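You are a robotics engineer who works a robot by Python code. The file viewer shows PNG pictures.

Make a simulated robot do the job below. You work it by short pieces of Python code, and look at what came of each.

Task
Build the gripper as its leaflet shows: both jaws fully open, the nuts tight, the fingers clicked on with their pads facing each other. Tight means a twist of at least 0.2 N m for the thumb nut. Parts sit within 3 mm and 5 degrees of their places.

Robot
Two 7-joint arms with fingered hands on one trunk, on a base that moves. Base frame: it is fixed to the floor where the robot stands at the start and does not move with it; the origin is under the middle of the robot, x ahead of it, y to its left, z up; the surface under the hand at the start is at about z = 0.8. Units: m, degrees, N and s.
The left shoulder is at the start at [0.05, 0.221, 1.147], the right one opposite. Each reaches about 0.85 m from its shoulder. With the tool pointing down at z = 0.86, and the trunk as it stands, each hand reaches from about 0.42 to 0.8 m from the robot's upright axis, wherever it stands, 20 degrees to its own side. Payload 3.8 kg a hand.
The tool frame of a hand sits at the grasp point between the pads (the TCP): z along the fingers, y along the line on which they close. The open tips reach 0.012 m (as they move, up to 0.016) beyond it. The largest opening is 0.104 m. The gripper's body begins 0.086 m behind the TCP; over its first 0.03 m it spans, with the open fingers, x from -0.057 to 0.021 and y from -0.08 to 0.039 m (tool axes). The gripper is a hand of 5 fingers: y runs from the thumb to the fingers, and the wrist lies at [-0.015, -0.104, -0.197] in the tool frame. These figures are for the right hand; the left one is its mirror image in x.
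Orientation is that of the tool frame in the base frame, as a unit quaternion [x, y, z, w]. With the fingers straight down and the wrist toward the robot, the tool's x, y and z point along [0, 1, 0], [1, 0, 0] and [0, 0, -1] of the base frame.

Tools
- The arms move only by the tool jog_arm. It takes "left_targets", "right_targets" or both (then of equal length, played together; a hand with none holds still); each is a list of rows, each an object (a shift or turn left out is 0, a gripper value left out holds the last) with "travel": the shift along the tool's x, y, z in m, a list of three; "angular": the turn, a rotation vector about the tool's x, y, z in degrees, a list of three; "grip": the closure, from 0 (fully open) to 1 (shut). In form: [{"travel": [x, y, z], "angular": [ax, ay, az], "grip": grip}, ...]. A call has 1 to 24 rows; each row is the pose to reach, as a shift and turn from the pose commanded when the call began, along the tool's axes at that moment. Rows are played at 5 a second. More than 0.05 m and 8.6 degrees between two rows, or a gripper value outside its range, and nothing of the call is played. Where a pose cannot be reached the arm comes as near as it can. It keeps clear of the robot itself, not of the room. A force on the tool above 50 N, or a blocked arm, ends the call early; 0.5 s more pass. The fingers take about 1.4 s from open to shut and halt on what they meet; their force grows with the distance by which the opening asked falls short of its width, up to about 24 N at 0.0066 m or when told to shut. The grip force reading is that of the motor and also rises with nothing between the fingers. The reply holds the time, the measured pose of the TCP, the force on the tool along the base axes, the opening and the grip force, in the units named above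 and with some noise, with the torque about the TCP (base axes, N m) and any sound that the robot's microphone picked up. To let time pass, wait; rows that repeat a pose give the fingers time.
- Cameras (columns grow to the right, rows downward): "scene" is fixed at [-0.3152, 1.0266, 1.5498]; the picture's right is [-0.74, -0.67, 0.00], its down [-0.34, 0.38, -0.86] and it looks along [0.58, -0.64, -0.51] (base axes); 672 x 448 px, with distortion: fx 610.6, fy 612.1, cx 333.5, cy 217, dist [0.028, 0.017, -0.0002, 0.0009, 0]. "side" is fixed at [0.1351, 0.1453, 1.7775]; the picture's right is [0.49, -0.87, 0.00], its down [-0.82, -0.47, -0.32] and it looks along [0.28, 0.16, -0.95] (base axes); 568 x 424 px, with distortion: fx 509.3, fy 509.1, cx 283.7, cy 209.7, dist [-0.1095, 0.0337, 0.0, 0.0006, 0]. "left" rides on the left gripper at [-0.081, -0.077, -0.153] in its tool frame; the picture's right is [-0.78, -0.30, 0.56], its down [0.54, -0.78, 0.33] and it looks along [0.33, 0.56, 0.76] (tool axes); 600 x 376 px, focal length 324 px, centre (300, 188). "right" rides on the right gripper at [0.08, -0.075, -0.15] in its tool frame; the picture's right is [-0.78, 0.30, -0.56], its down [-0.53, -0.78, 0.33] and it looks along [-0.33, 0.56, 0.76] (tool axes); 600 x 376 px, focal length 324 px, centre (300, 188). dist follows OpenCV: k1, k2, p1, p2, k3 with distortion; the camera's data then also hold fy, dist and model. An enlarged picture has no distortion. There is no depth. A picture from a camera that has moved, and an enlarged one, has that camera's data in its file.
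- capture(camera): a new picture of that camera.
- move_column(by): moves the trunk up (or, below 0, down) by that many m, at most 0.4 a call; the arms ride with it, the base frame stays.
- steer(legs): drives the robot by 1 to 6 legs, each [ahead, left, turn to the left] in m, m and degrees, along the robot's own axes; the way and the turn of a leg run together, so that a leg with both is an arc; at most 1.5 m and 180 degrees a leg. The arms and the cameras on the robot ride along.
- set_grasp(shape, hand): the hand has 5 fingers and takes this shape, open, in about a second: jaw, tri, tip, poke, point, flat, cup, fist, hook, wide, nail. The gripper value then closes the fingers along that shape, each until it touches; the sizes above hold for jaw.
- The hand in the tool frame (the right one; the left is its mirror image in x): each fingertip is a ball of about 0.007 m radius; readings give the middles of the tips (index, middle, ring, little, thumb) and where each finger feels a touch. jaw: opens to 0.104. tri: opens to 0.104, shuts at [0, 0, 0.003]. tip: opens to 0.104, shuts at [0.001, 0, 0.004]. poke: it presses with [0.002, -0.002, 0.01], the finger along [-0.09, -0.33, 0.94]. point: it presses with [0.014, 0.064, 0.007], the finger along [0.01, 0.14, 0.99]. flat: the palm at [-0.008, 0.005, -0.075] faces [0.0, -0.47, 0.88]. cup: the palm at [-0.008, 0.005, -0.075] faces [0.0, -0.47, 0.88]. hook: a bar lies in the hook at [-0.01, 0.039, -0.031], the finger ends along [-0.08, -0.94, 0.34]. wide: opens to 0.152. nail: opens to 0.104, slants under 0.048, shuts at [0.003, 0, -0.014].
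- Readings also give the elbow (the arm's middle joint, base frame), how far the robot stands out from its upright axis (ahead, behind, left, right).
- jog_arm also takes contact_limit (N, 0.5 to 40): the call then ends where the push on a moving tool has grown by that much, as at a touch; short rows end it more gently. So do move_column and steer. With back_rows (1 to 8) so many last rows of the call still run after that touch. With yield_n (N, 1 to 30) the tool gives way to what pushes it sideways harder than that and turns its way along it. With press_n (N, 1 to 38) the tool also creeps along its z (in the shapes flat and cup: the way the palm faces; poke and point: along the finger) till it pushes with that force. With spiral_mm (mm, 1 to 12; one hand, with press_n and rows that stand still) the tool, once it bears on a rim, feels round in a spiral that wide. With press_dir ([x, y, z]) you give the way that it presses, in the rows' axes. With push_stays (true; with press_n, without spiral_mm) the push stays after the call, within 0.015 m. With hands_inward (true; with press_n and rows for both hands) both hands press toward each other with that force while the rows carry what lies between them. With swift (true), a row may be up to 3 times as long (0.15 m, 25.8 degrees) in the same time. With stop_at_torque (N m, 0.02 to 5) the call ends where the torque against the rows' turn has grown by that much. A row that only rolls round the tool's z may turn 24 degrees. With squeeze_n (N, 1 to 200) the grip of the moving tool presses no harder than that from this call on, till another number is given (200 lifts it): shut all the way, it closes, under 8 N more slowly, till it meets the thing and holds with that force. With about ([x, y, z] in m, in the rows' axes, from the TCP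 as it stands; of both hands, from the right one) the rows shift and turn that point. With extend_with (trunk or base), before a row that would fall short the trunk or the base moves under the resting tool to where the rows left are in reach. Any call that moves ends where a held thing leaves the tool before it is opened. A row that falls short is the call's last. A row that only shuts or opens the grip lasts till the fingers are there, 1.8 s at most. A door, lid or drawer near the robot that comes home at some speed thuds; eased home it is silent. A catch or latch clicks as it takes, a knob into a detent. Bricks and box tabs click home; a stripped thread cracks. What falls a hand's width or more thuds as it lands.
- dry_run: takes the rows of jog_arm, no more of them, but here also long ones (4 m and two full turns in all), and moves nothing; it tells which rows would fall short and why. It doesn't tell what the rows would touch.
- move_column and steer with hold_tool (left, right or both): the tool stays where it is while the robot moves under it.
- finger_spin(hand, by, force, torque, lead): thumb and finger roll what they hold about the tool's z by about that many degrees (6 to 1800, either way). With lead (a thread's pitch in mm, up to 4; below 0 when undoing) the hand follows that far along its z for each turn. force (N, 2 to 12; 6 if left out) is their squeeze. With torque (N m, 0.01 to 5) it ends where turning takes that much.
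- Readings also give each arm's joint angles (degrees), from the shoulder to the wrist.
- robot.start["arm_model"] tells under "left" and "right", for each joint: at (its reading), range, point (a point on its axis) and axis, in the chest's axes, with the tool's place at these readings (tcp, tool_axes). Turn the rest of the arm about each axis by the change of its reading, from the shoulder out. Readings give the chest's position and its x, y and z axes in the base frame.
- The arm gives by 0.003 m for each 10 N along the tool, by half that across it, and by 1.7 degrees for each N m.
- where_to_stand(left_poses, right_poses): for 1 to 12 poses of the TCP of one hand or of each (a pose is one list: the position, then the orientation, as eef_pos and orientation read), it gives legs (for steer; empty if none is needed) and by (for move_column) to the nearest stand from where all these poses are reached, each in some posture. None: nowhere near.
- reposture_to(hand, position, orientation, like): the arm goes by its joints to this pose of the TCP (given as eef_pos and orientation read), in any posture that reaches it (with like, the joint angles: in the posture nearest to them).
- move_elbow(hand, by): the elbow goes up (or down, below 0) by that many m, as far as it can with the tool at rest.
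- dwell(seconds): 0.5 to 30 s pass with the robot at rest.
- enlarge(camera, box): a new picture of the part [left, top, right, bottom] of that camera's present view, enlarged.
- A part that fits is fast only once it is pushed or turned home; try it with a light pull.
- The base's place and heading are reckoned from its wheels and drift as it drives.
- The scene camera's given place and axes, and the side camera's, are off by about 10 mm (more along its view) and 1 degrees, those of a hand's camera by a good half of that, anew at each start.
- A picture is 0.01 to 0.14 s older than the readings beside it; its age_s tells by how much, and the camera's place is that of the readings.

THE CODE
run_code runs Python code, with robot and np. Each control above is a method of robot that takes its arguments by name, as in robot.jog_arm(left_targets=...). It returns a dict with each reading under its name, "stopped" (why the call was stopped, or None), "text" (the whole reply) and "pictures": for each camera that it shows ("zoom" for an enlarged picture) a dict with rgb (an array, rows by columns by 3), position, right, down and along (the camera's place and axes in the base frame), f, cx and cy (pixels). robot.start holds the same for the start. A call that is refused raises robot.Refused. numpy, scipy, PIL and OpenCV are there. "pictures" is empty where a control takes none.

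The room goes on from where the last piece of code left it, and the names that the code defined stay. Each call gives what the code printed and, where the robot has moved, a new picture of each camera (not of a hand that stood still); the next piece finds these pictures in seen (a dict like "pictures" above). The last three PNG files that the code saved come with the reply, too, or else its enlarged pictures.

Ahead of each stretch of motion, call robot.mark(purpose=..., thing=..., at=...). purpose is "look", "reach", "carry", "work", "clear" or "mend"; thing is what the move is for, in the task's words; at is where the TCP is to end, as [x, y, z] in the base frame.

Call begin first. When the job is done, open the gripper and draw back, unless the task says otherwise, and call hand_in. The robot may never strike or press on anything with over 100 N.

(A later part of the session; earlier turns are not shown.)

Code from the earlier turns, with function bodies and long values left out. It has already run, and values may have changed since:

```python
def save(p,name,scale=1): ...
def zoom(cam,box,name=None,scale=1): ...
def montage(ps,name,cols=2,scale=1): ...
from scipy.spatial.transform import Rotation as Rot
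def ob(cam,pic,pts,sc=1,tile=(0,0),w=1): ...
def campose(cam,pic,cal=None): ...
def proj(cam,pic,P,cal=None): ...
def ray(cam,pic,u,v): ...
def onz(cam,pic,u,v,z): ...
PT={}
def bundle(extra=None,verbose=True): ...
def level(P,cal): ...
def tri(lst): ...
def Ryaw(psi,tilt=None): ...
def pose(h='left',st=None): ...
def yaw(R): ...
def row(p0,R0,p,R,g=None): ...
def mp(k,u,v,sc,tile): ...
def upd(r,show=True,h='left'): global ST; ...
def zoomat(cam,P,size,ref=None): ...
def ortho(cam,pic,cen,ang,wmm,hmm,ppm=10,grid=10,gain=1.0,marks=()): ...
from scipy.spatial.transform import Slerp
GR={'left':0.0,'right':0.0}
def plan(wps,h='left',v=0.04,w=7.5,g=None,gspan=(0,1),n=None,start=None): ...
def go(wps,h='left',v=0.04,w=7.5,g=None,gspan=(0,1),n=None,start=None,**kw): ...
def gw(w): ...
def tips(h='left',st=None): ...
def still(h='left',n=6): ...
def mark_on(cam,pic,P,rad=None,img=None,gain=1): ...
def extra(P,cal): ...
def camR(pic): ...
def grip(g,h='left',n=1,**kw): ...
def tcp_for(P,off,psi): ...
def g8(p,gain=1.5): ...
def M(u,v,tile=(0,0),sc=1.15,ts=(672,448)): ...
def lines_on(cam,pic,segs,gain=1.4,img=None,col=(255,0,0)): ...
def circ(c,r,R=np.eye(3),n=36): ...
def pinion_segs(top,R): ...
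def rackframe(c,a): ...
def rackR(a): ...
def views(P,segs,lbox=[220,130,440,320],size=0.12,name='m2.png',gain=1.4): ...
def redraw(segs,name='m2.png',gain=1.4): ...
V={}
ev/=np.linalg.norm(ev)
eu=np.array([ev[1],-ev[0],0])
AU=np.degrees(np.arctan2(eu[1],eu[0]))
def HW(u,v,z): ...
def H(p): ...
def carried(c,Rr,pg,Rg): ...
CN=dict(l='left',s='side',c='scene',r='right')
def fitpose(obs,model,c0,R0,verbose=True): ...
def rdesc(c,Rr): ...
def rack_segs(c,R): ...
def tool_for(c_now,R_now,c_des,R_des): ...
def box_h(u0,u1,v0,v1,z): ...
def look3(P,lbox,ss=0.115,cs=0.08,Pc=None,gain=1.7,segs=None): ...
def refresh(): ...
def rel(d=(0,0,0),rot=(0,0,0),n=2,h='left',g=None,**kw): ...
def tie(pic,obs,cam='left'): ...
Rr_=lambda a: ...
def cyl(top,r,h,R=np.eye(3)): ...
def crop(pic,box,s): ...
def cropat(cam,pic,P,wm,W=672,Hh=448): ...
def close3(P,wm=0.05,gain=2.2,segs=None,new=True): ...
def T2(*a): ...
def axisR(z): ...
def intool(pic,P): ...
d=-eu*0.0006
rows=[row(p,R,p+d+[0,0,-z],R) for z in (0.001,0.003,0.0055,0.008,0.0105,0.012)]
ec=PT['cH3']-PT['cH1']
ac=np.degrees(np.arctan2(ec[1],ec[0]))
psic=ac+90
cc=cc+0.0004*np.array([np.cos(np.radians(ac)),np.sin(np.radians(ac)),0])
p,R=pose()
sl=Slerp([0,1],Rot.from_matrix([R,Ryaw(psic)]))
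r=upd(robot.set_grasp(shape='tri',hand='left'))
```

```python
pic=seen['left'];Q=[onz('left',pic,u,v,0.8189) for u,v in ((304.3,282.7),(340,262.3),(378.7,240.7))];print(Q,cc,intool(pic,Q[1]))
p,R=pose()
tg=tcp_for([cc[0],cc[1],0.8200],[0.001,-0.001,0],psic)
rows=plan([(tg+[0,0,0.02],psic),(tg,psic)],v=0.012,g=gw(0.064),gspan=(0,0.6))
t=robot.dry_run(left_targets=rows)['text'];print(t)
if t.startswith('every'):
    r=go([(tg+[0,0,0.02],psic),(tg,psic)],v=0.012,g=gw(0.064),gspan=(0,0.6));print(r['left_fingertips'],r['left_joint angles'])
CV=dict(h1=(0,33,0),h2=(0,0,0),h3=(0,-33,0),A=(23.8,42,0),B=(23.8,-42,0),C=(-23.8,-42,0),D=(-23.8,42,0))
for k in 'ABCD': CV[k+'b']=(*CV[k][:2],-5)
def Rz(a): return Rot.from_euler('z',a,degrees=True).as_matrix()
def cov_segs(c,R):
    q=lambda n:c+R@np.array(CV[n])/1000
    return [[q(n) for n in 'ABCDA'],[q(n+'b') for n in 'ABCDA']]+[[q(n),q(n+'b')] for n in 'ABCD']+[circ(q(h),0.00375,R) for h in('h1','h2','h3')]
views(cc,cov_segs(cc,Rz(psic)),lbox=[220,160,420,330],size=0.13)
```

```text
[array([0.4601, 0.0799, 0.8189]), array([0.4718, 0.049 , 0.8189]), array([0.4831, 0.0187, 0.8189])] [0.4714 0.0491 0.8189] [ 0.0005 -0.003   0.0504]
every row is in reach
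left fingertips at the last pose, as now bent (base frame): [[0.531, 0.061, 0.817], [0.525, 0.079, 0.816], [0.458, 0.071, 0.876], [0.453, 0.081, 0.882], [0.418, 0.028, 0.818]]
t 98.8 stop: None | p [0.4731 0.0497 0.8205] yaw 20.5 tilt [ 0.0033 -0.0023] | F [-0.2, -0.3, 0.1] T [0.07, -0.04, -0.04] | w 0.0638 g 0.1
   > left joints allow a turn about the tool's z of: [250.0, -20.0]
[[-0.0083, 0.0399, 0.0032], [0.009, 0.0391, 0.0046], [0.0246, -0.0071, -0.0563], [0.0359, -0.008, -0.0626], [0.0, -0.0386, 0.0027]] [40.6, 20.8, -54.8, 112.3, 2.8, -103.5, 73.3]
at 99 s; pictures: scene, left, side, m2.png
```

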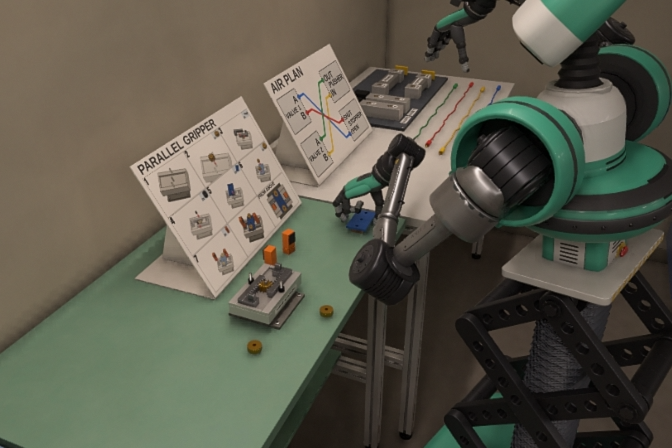

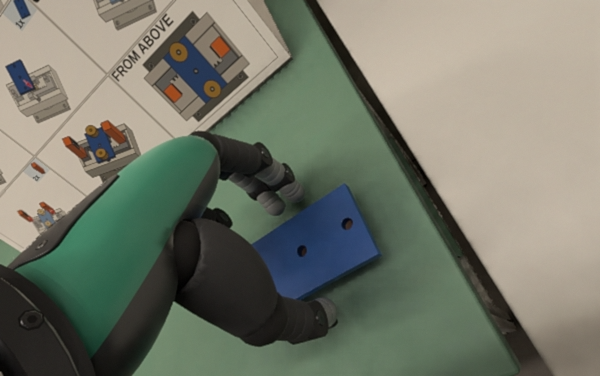

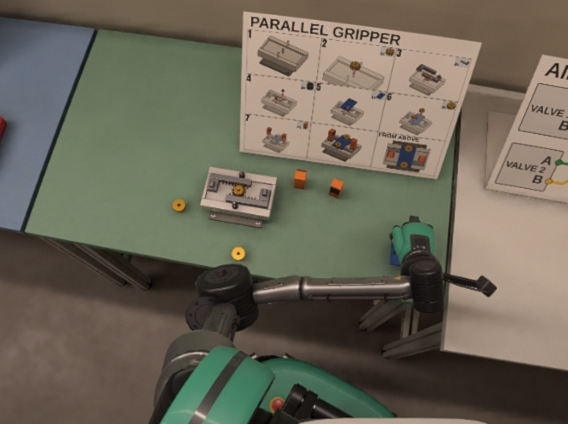

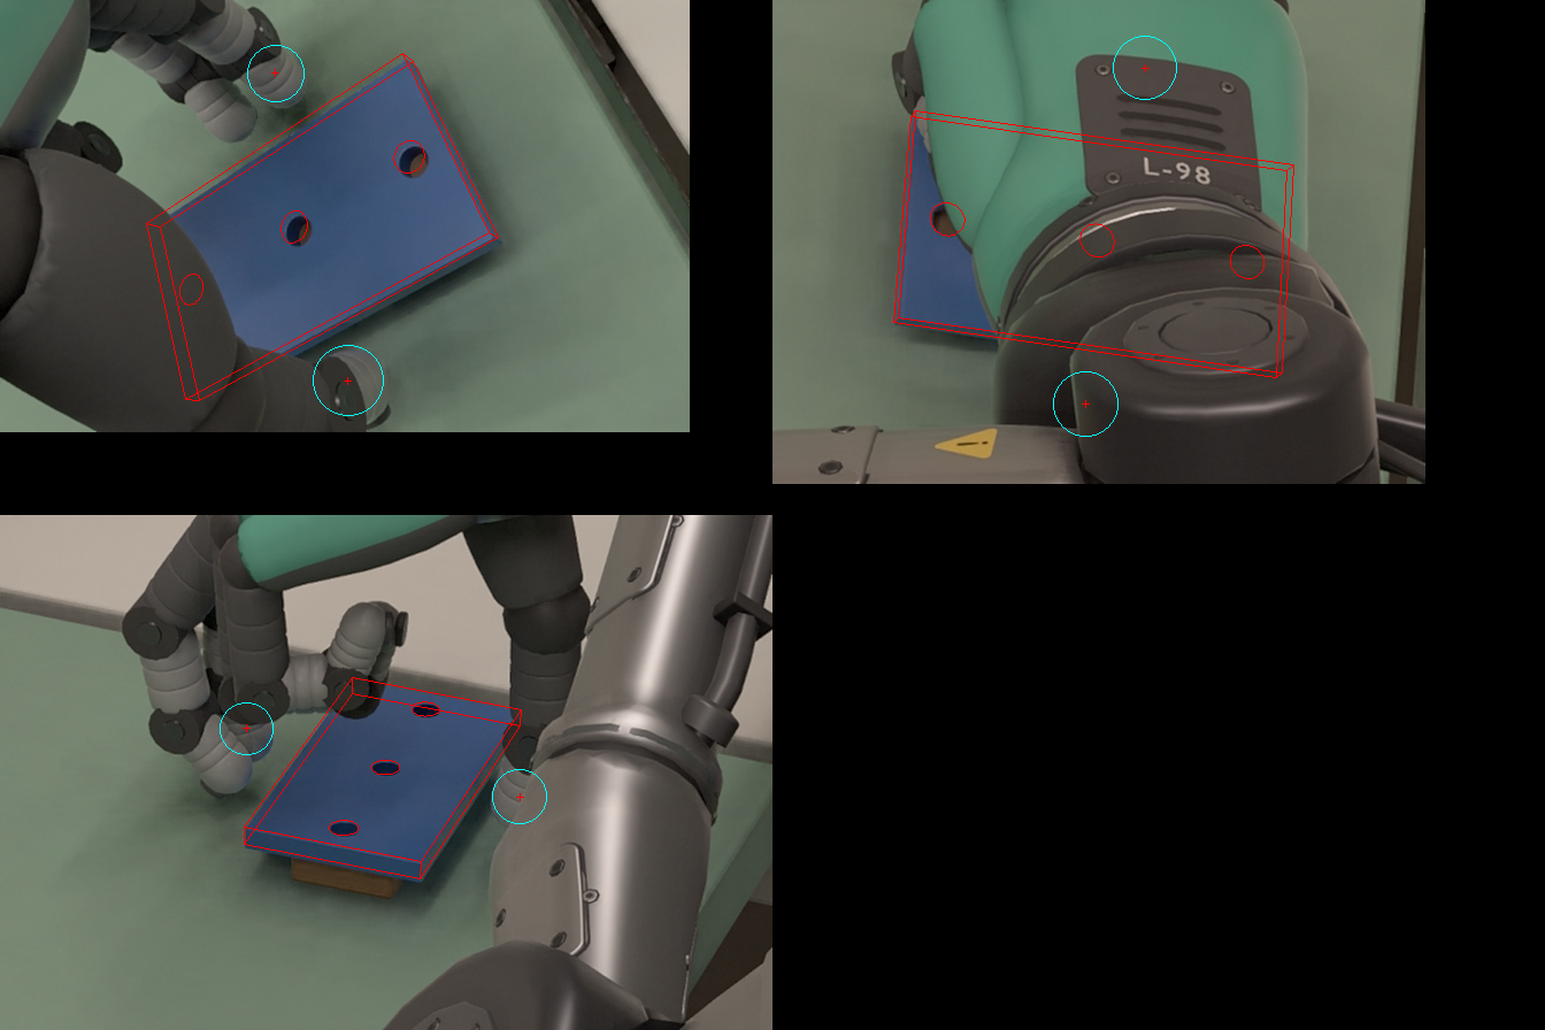

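```python
Rc=Rz(psic);q=lambda n:cc+Rc@np.array(CV[n])/1000
V['l']=tie(V['l'],[(q('h2'),*M(298,231)),(q('h3'),*M(413,162)),(q('B'),*M(405,58)),(q('C'),*M(501,239))])
m,e=T2(('l',229,113),('c',225,768));print('middle',Rc.T@(m-cc)*1000,e)
p,R=pose();print([Rc.T@(t-cc)*1000 for t in tips()[[0,1,4]]])
V['c']=cropat('scene',zoomat('scene',cc,0.11),cc,0.11,1100,700);save(lines_on('scene',V['c'],[circ(m,0.0068,camR(V['c']))],1.7),'m2.png')
```

```text
tie [ 1.8715  2.4176 -1.0035] [-0.1479  0.2401 -0.3433] res mm [-0.1  0.5  0.3 -0.1  0.5 -0.3 -0.8 -0.2]
middle [41.8256  9.4178 -3.153 ] [np.float64(0.49), np.float64(0.49)]
[array([41.7228, -8.4191, -1.4339]), array([40.9362,  8.8767, -2.8925]), array([-36.7732,  -0.0715,  -1.14  ])]
at 99 s; pictures: m2.png
```

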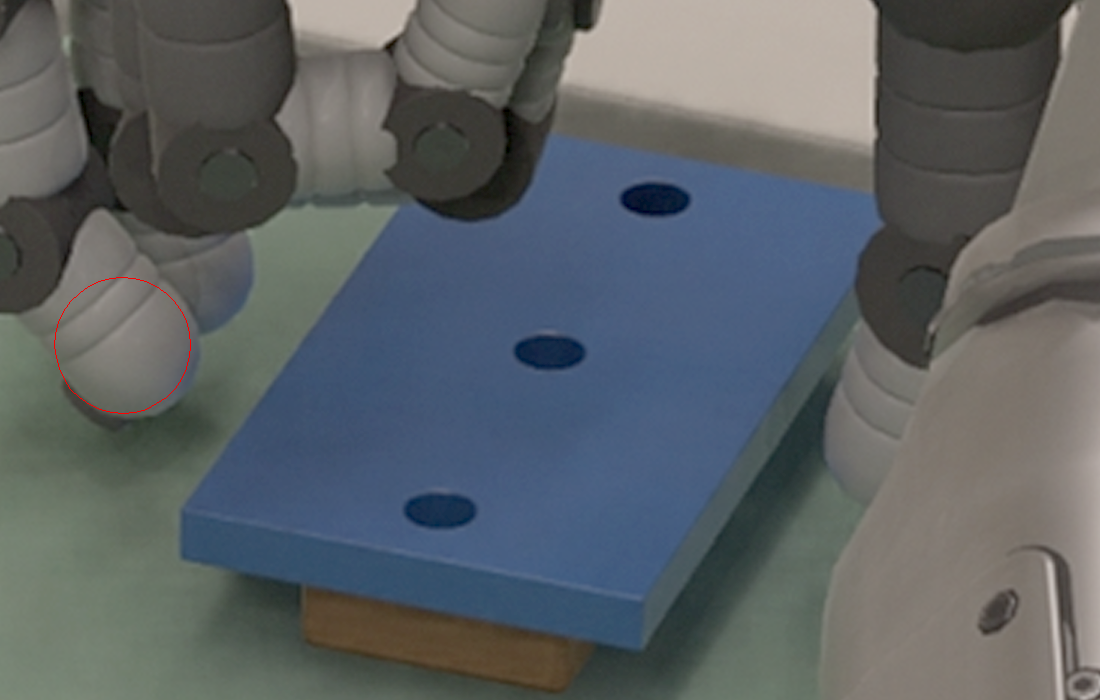

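```python
p,R=pose()
d=R@np.array([0,-0.0018,0.0005])
rows=[row(p,R,p+d,R,gw(0.056)),row(p,R,p+d,R,1.0)]
r=upd(robot.jog_arm(left_targets=rows,squeeze_n=10));GR['left']=1;print(r['left_fingertips'])
views(cc,cov_segs(cc,Rz(psic)),lbox=[220,160,420,330],size=0.13)
```

```text
t 100.1 stop: None | p [0.4711 0.0477 0.8196] yaw 20.5 tilt [ 0.0038 -0.0051] | F [-0.4, 0.3, 0.3] T [0.03, -0.02, 0.01] | w 0.0434 g 10.7
   > left_touch: [[-0.009, 0.0228, 0.004], [0.0094, 0.0223, 0.0044], -, -, [-0.0005, -0.0255, 0.0031]]
   > left joints allow a turn about the tool's z of: [250.0, -20.0]
[[-0.0084, 0.028, 0.0042], [0.0089, 0.0282, 0.0042], [0.0246, -0.0071, -0.0563], [0.0361, -0.0082, -0.062], [-0.0004, -0.0307, 0.0031]]
at 100 s; pictures: scene, left, side, m2.png
```

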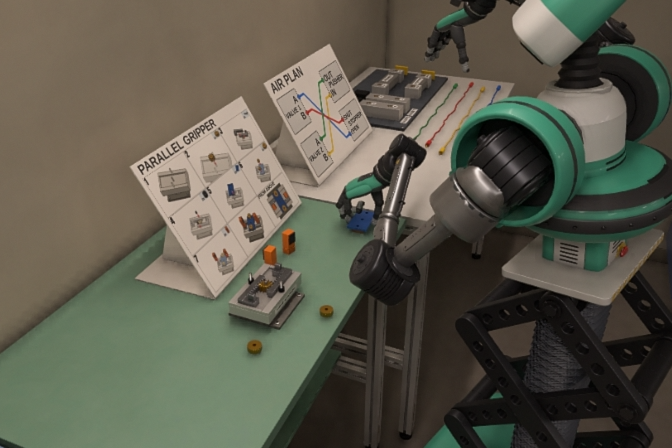

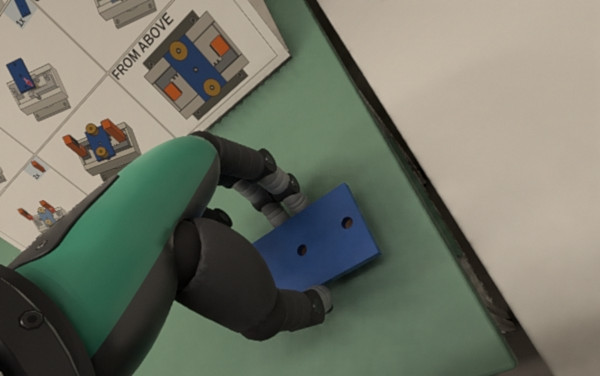

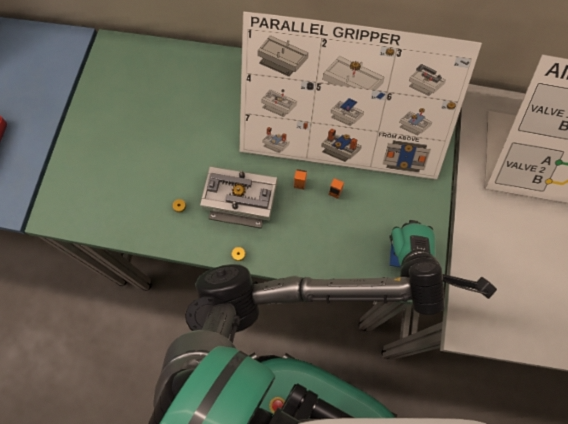

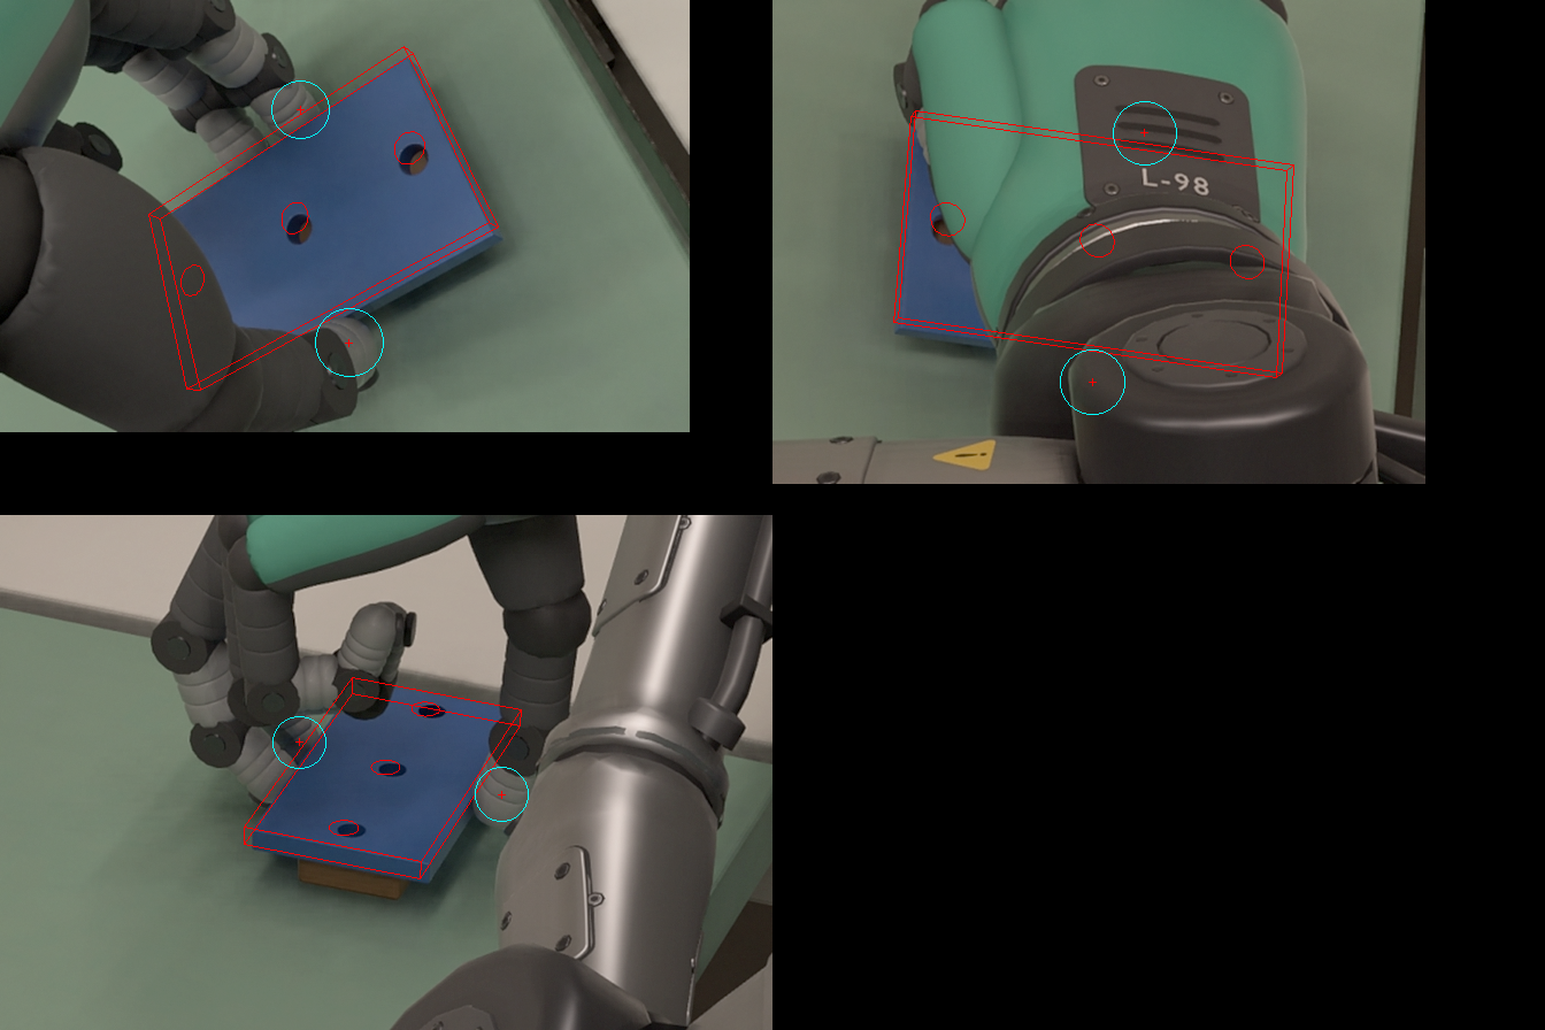

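```python
p,R=pose();pg,Rg=p.copy(),R.copy()
c1=p+R@np.array([0.0003,-0.0018,0.0007]);R1=Rz(psic)
pt,Rt=tool_for(c1,R1,HW(0,0,0.881),Rz(AU))
sl=Slerp([0,1],Rot.from_matrix([R,Rt]))
W=[(p+[0,0,0.018],R),(p+[-0.005,0.035,0.052],sl(0.1).as_matrix()),((0.44,0.22,0.905),sl(0.58).as_matrix()),(pt+[0.004,-0.03,0.018],sl(0.97).as_matrix()),(pt,Rt)]
t=robot.dry_run(left_targets=plan(W,v=0.032,w=7))['text'];print(t[:200])
assert t.startswith('every')
robot.mark(purpose='carry',thing='cover',at=list(pt-[0,0,0.02]))
r=go(W,v=0.032,w=7);print(r['left_fingertips'])
c,Rr=carried(c1,R1,pg,Rg)
look3(HW(0,0,0.87),[220,160,420,330],ss=0.13,cs=0.13,gain=1.5)
```

```text
every row is in reach
left fingertips at the last pose, as now bent (base frame): [[0.415, 0.376, 0.879], [0.432, 0.382, 0.879], [0.436, 0.42, 0.939], [0.447, 0.425, 0.946], [0.405, 0.435, 0.88]]
t 104.0 stop: None | p [0.4162 0.407  0.883 ] yaw -71.5 tilt [-0.0053 -0.0049] | F [-0.5, 0.1, -0.4] T [0.0, 0.01, 0.0] | w 0.0417 g 10.1
   > left_touch: [[-0.008, 0.0235, 0.0035], [0.0089, 0.0224, 0.0038], -, -, [-0.0014, -0.0245, 0.0025]]
   > left joints allow a turn about the tool's z of: [120.0, -160.0]
[[-0.0087, 0.0279, 0.004], [0.0089, 0.0282, 0.0042], [0.0249, -0.0037, -0.0657], [0.0367, -0.0048, -0.0712], [-0.0004, -0.0313, 0.0036]]
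at 104 s; pictures: scene, left, side, m2.png
```

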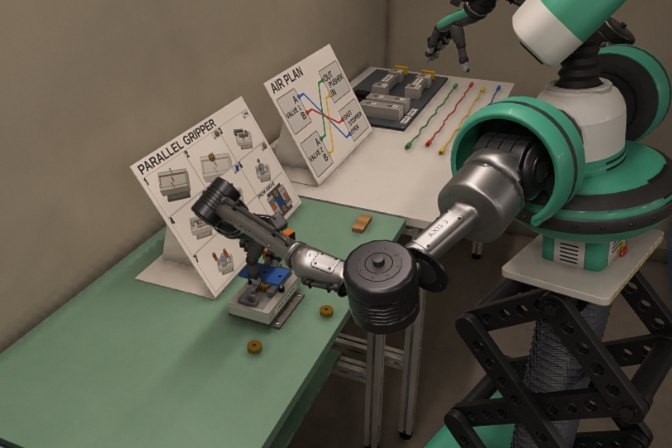

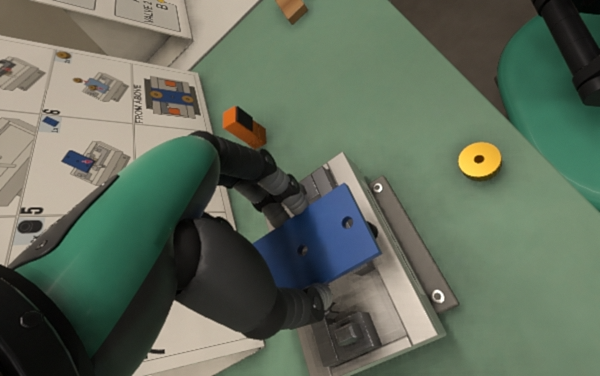

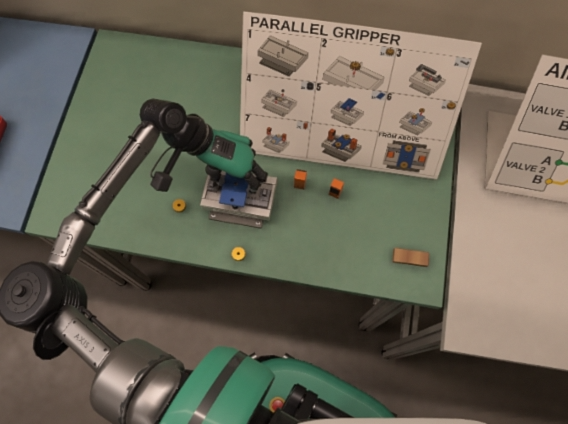

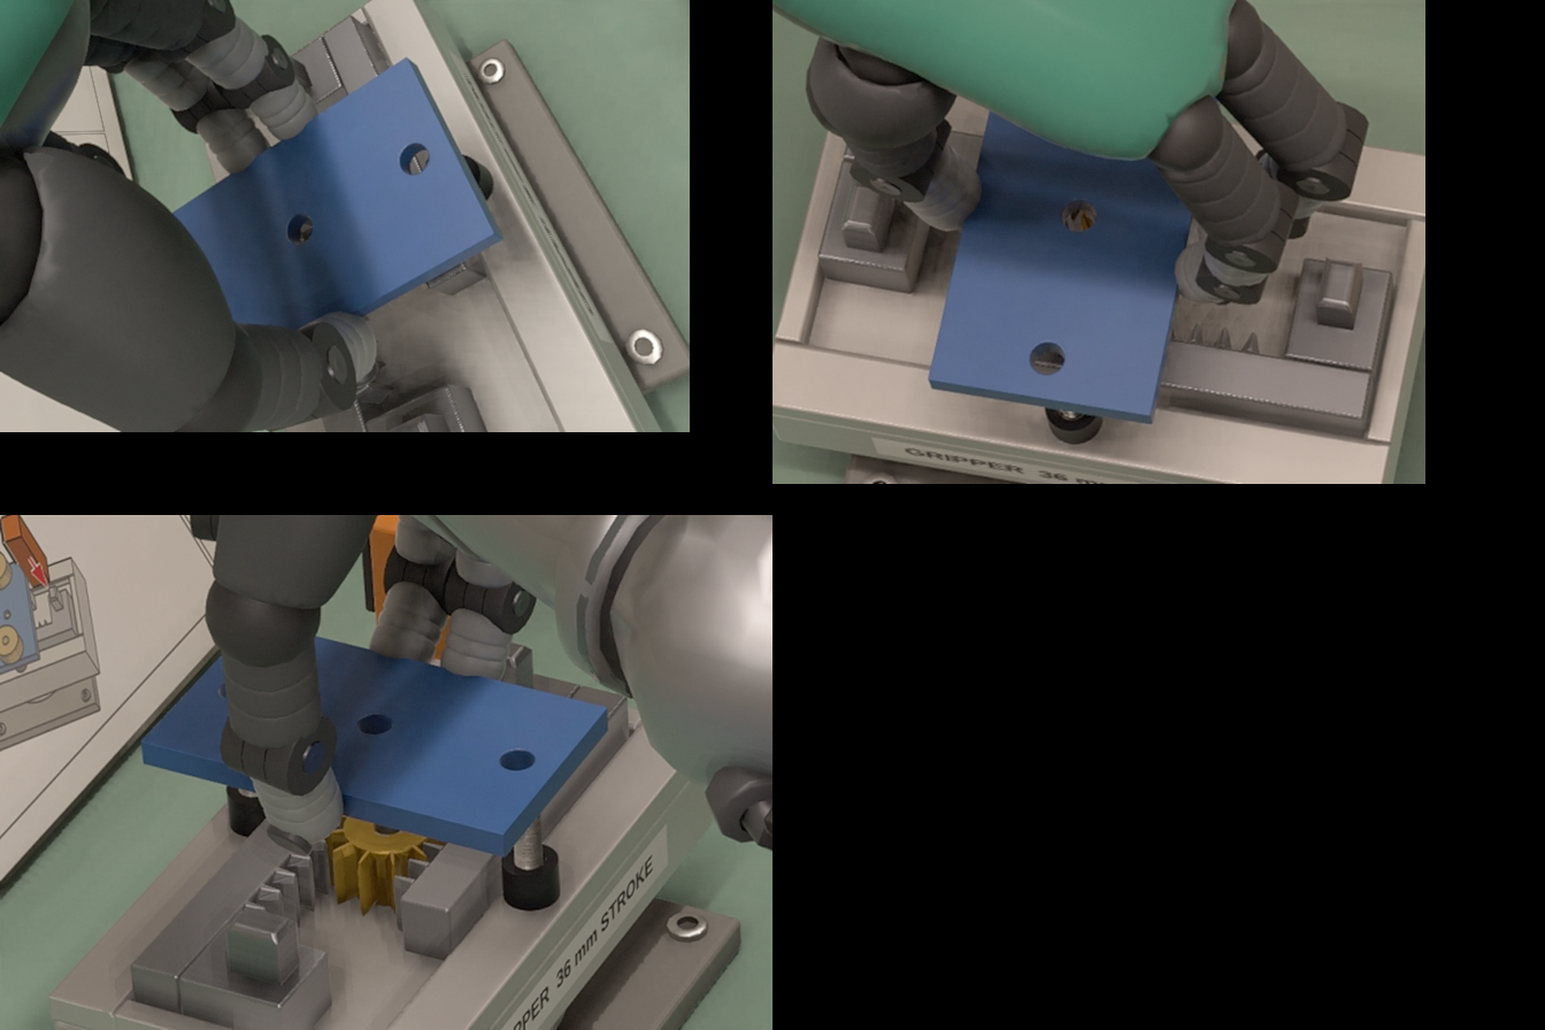

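```python
V['l']=tie(V['l'],[(PT['scR'],*M(492,70)),(PT['scL'],*M(644,346))])
c2,R2=fitpose([('l','h2',300,229),('l','h3',415,159),('l','B',407,59),('s','h2',1079,216),('s','h3',1047,358),('s','C',930,379),('s','B',1151,415),('c','h2',375,724),('c','h3',517,760),('c','B',606,709),('c','C',503,837),('c','D',142,739),('c','Cb',504,857),('c','Db',144,762)],CV,c,Rr)
print(Rot.from_matrix(Rz(AU).T@R2).as_rotvec(degrees=True))
for n in ('h1','h2','h3'): print(n,H(c2+R2@np.array(CV[n])/1000))
print(H(PT['sF']),H(PT['sC']),H(PT['sN']))
redraw(cov_segs(c2,R2))
```

```text
tie [-0.5387  0.5608  0.7994] [-0.0272  0.0084  0.1645] res mm [-0.1 -0.   0.1  0. ]
res [-0.3 -0.5 -0.2 -0.5  0.1 -1.1  0.1 -0.2  0.1  0.  -0.4  0.1 -0.3  0.2 -0.1  0.3 -0.   0.4  0.3  0.1  0.  -0.  -0.6  0.5  0.  -0.  -0.6 -0.2]
[ 0.4092 -0.421   0.4029]
h1 [ -3.2885  33.1543 883.2952]
h2 [ -3.0555   0.156  883.0604]
h3 [ -2.8226 -32.8424 882.8255]
[  0.      32.8377 869.8819] [  0.0189   0.2295 860.6082] [  0.     -32.8377 869.8708]
at 104 s; pictures: m2.png
```

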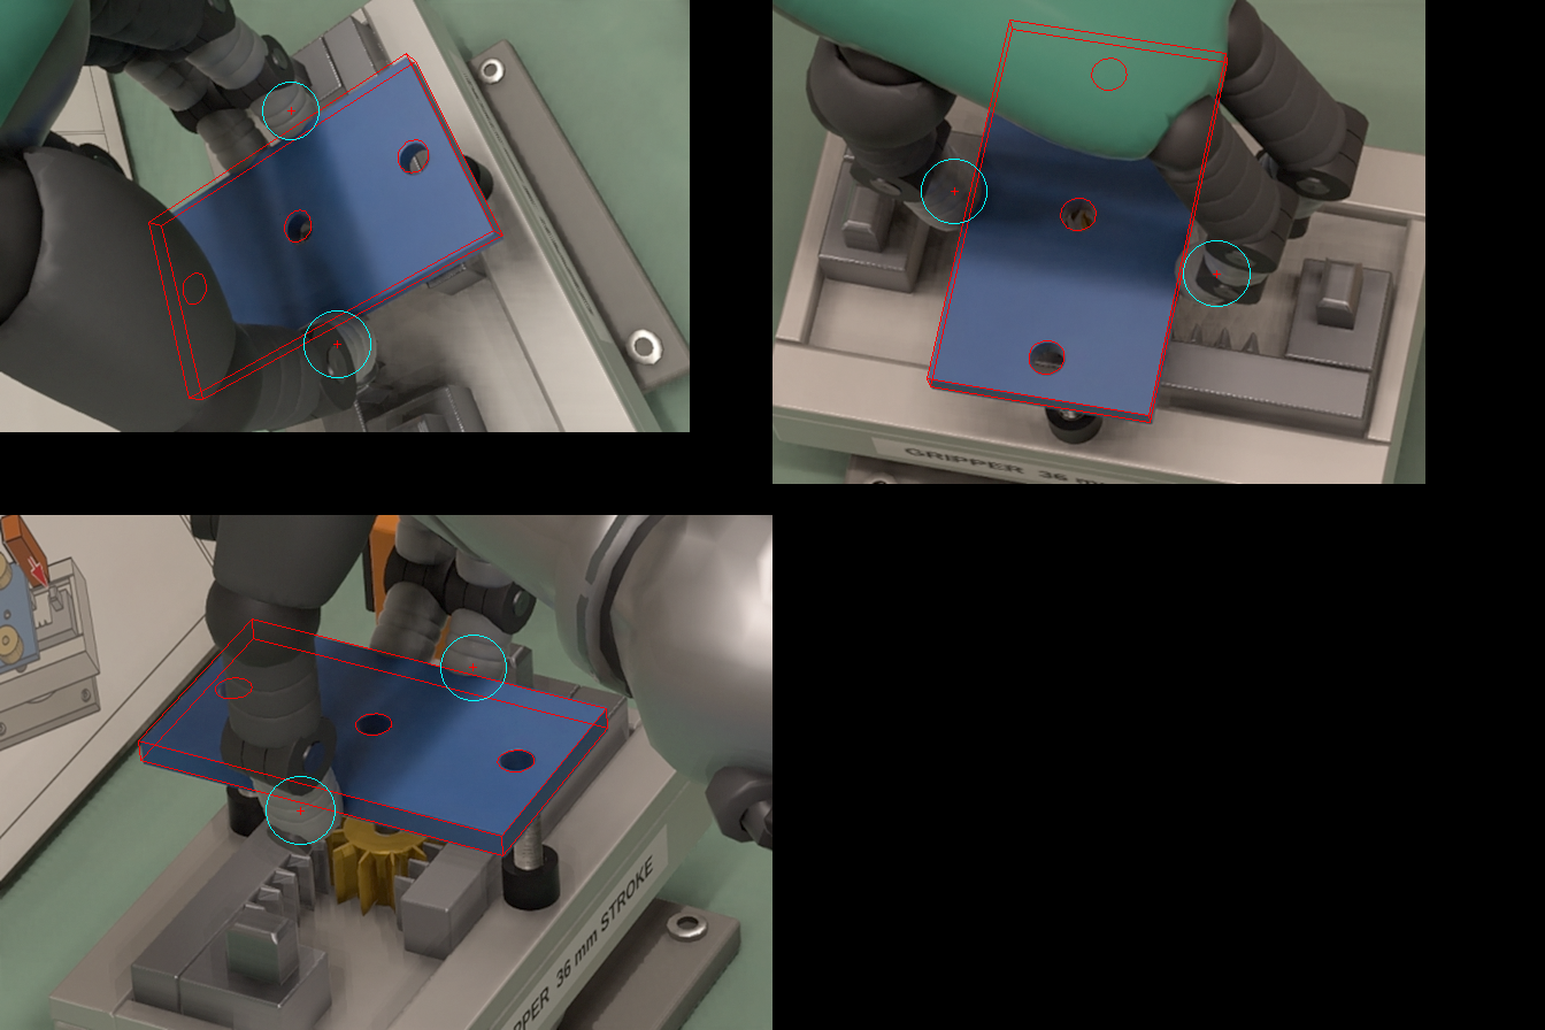

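```python
p,R=pose();d=eu*0.003-ev*0.00015;Rt=Rz(-0.4)@R
rows=[row(p,R,p+0.7*d+[0,0,-0.002],Rt)]+[row(p,R,p+d+[0,0,-z],Rt) for z in (0.004,0.006,0.008,0.010,0.013,0.016,0.019,0.0215,0.023)]
r=upd(robot.jog_arm(left_targets=rows,contact_limit=4));print(r['left_fingertips'])
look3(HW(0,0,0.86),[220,160,420,330],ss=0.13,cs=0.13,gain=1.5,segs=cov_segs(HW(0,0,0.8608),Rz(AU)))
```

```text
t 106.4 stop: stopped in row 10 (left hand): the force on the tool changed by as much as was asked; the commanded pose now lies on the row's line, as far along as the tool got | p [0.4156 0.4033 0.8638] yaw -71.8 tilt [-0.0092 -0.0055] | F [0.6, 1.0, -1.8] T [0.0, -0.01, 0.03] | w 0.0417 g 9.8
   > left_touch: [[-0.0088, 0.0235, 0.005], [0.0085, 0.0216, 0.0046], -, -, [-0.0005, -0.0265, 0.0028]]
   > left joints allow a turn about the tool's z of: [120.0, -160.0]
   > stopped in row 10 (left hand): the force on the tool changed by as much as was asked; the commanded pose now lies on the row's line, as far along as the tool got
[[-0.0092, 0.0273, 0.0044], [0.0092, 0.0268, 0.0045], [0.0249, -0.0037, -0.0657], [0.0367, -0.0048, -0.0712], [-0.0004, -0.0314, 0.0032]]
at 106 s; pictures: scene, left, side, m2.png
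```

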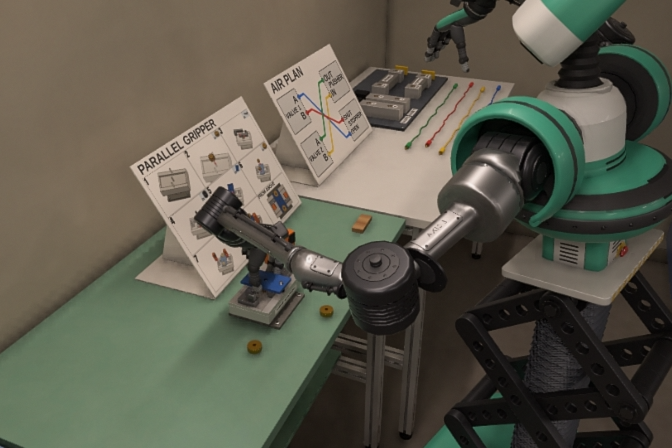

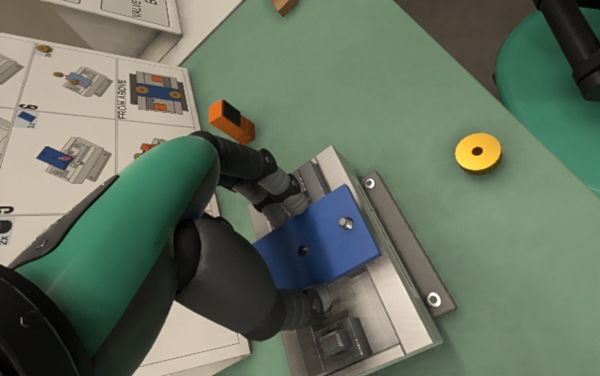

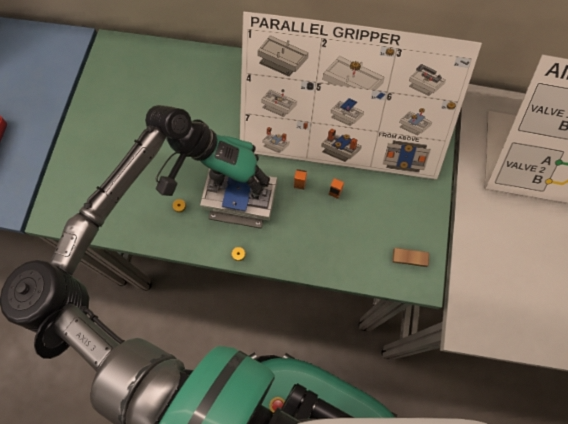

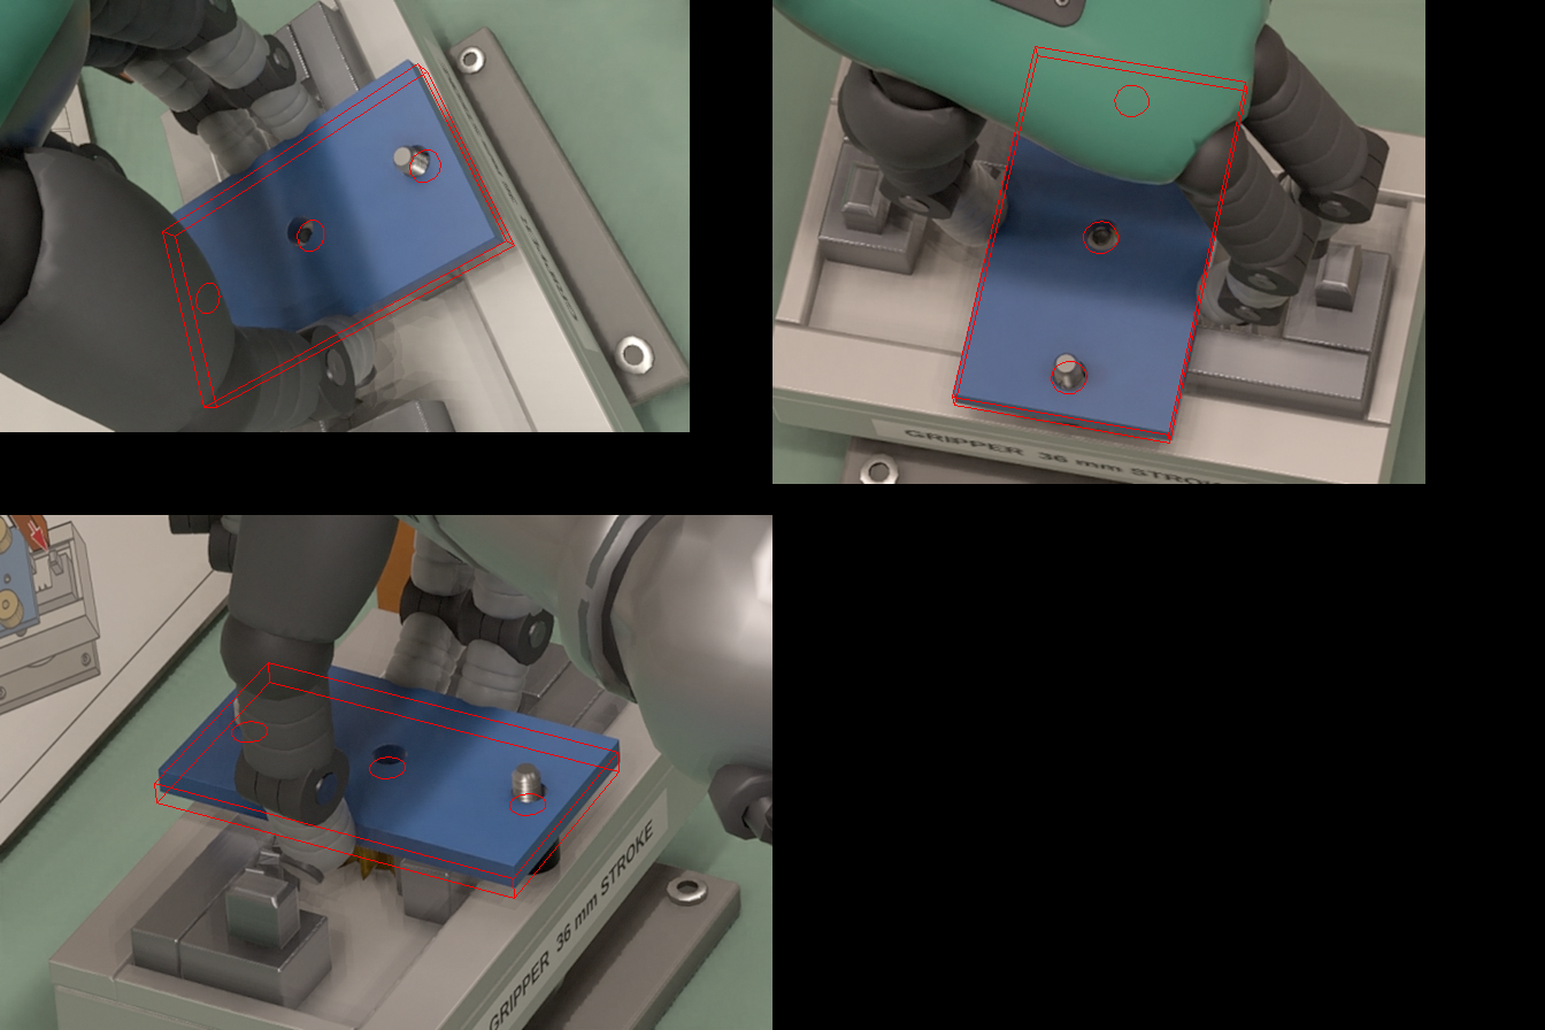

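```python
r=rel(-eu*0.0006+[0,0,-0.0033],n=3,contact_limit=6);print(r['left_fingertips'])
look3(HW(0,0,0.86),[220,160,420,330],ss=0.13,cs=0.13,gain=1.5,segs=cov_segs(HW(0,0,0.8608),Rz(AU)))
for n in('n1','n2'):print(n,PT[n],H(PT[n]))
montage([ortho('side',zoomat('side',PT[n],0.1),PT[n],0,44,44,11,5,1.1) for n in('n1','n2')]+[g8(cropat('scene',zoomat('scene',PT['n1'],0.06),PT['n1'],0.05,484,484),1.3)],'m3.png',3)
```

```text
t 107.3 stop: None | p [0.4154 0.4036 0.8633] yaw -71.7 tilt [-0.0033 -0.0046] | F [1.8, 1.0, 3.6] T [-0.13, -0.03, 0.03] | w 0.0423 g 9.6
   > left_touch: [[-0.0094, 0.026, 0.0086], [0.0081, 0.0215, 0.0037], -, -, [-0.0007, -0.0247, 0.0025]]
   > left joints allow a turn about the tool's z of: [120.0, -160.0]
[[-0.0093, 0.0278, 0.0033], [0.0092, 0.0268, 0.0045], [0.0249, -0.0037, -0.0657], [0.0367, -0.0048, -0.0712], [-0.0006, -0.0311, 0.0032]]
n1 [0.339  0.5068 0.8143] [-118.9306  -38.7919  814.2726]
n2 [0.3106 0.3495 0.8144] [  20.9588 -116.0415  814.4208]
at 107 s; pictures: scene, side, m2.png, m3.png
```

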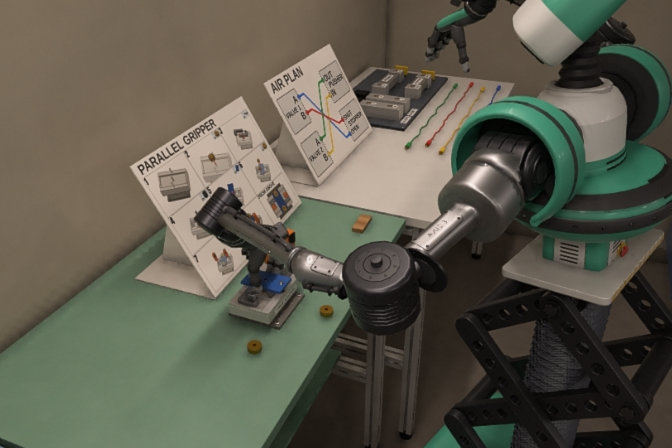

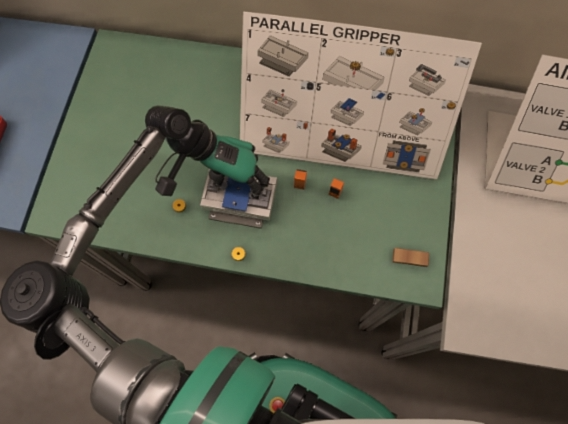

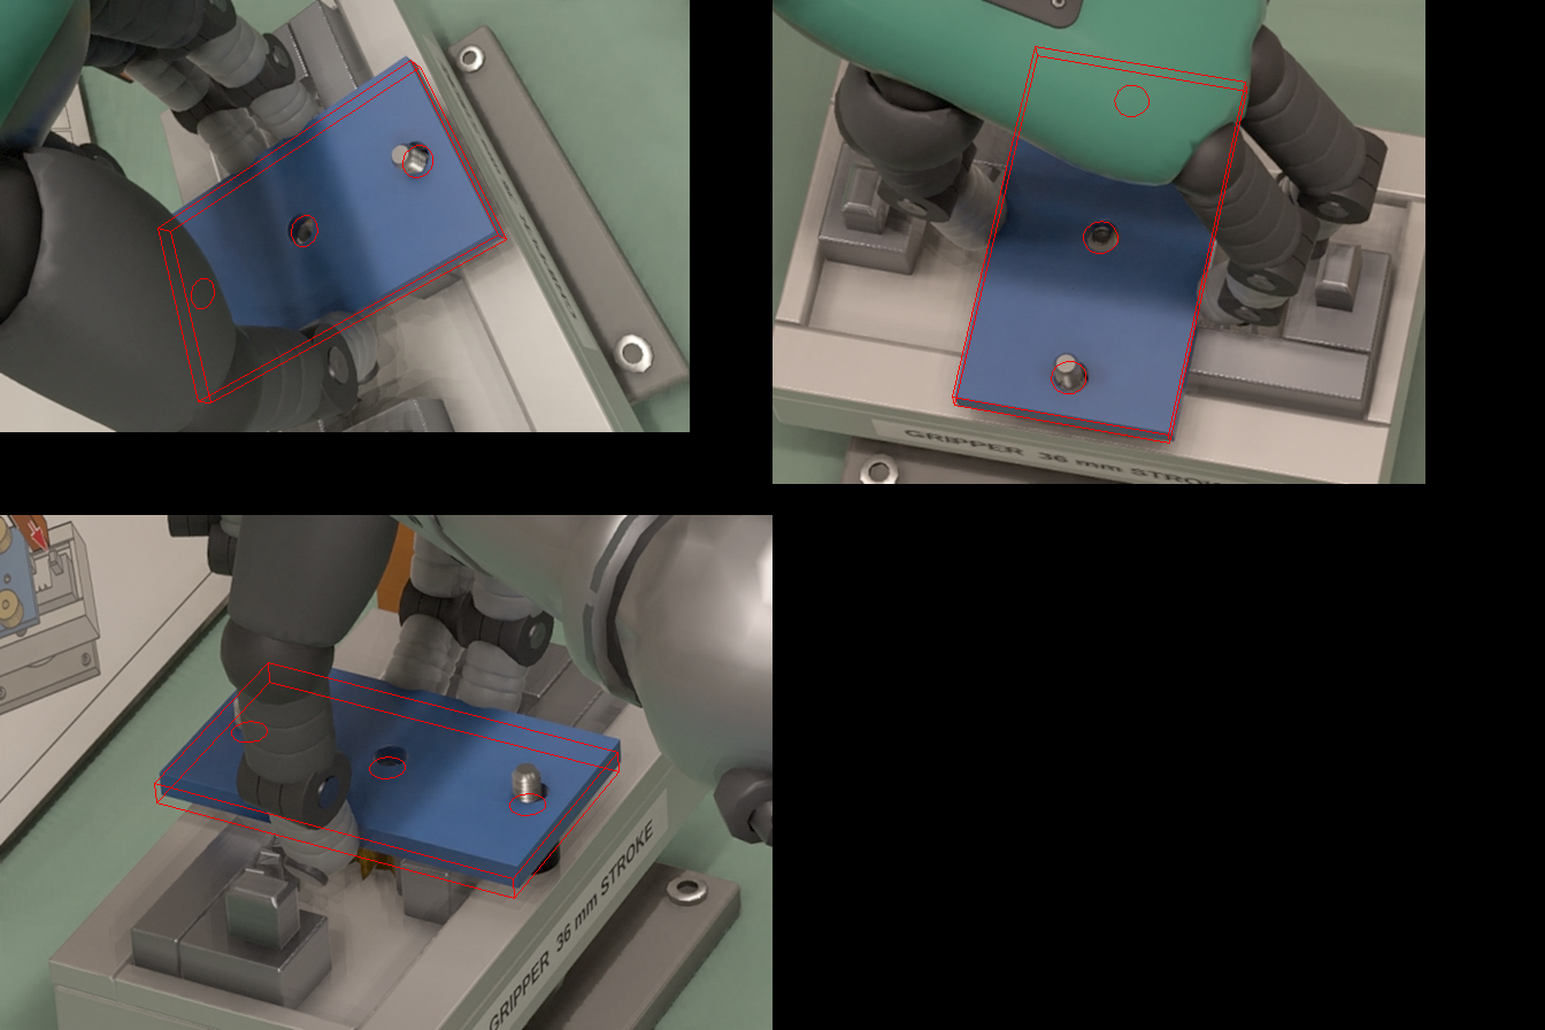

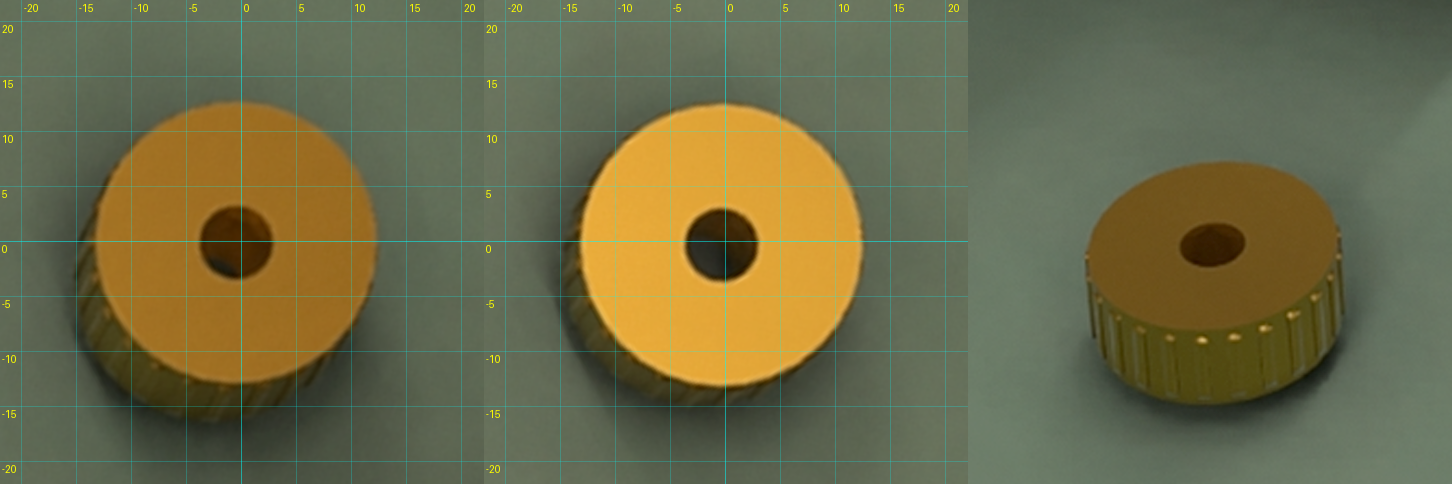

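```python
robot.mark(purpose='clear',thing='cover',at=list(pose()[0]+[0,0,0.035]))
p,R=pose()
r=upd(robot.jog_arm(left_targets=[row(p,R,p+[0,0,0.0015],R),row(p,R,p+[0,0,0.0015],R,gw(0.054))]));GR['left']=gw(0.054)
if r['left_width']<0.05: r=grip(gw(0.054))
n2=PT['n2']+[-0.0003,-0.0003,0];n1=PT['n1']+[-0.0004,0,0]
robot.mark(purpose='reach',thing='first thumb nut',at=[n2[0],n2[1],0.8125])
p,R=pose()
r=go([(p+[0,0,0.022],R),(p+[-0.025,-0.012,0.04],-69),((0.335,0.362,0.895),-63),((n2[0],n2[1],0.862),-62)],v=0.03)
r=upd(robot.set_grasp(shape='tip',hand='left'));GR['left']=0;print(r['left_joint angles'])
V['s']=zoomat('side',HW(0,0,0.86),0.15);V['c']=zoomat('scene',HW(0,0,0.86),0.15)
montage([lines_on(CN[k],V[k],cov_segs(HW(0,0,0.8608),Rz(AU))) for k in 'sc'],'m2.png',2,1.15)
```

```text
t 108.8 stop: None | p [0.4161 0.4061 0.864 ] yaw -71.7 tilt [-0.0033 -0.0046] | F [-0.7, 5.4, 3.5] T [-0.12, 0.0, 0.02] | w 0.053 g 0.1
   > left_touch: [[-0.0115, 0.0341, 0.01], [0.0058, 0.0506, -0.0017], -, -, -]
   > left joints allow a turn about the tool's z of: [120.0, -160.0]
t 110.8 stop: None | p [0.3123 0.3456 0.8613] yaw -62.2 tilt [-0.001   0.0039] | F [-0.9, -0.1, 0.4] T [0.01, 0.0, 0.01] | w 0.0544 g 0.0
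   > left joints allow a turn about the tool's z of: [160.0, -40.0]
t 111.7 stop: None | p [0.3123 0.3456 0.8611] yaw -62.2 tilt [-0.0029  0.0034] | F [-0.5, -1.0, 0.3] T [-0.01, 0.02, 0.02] | w 0.0933 g 0.0
[-30.2, 47.2, 41.2, 127.3, 90.8, -83.6, -54.7]
at 114 s; pictures: scene, left, side, m2.png
```

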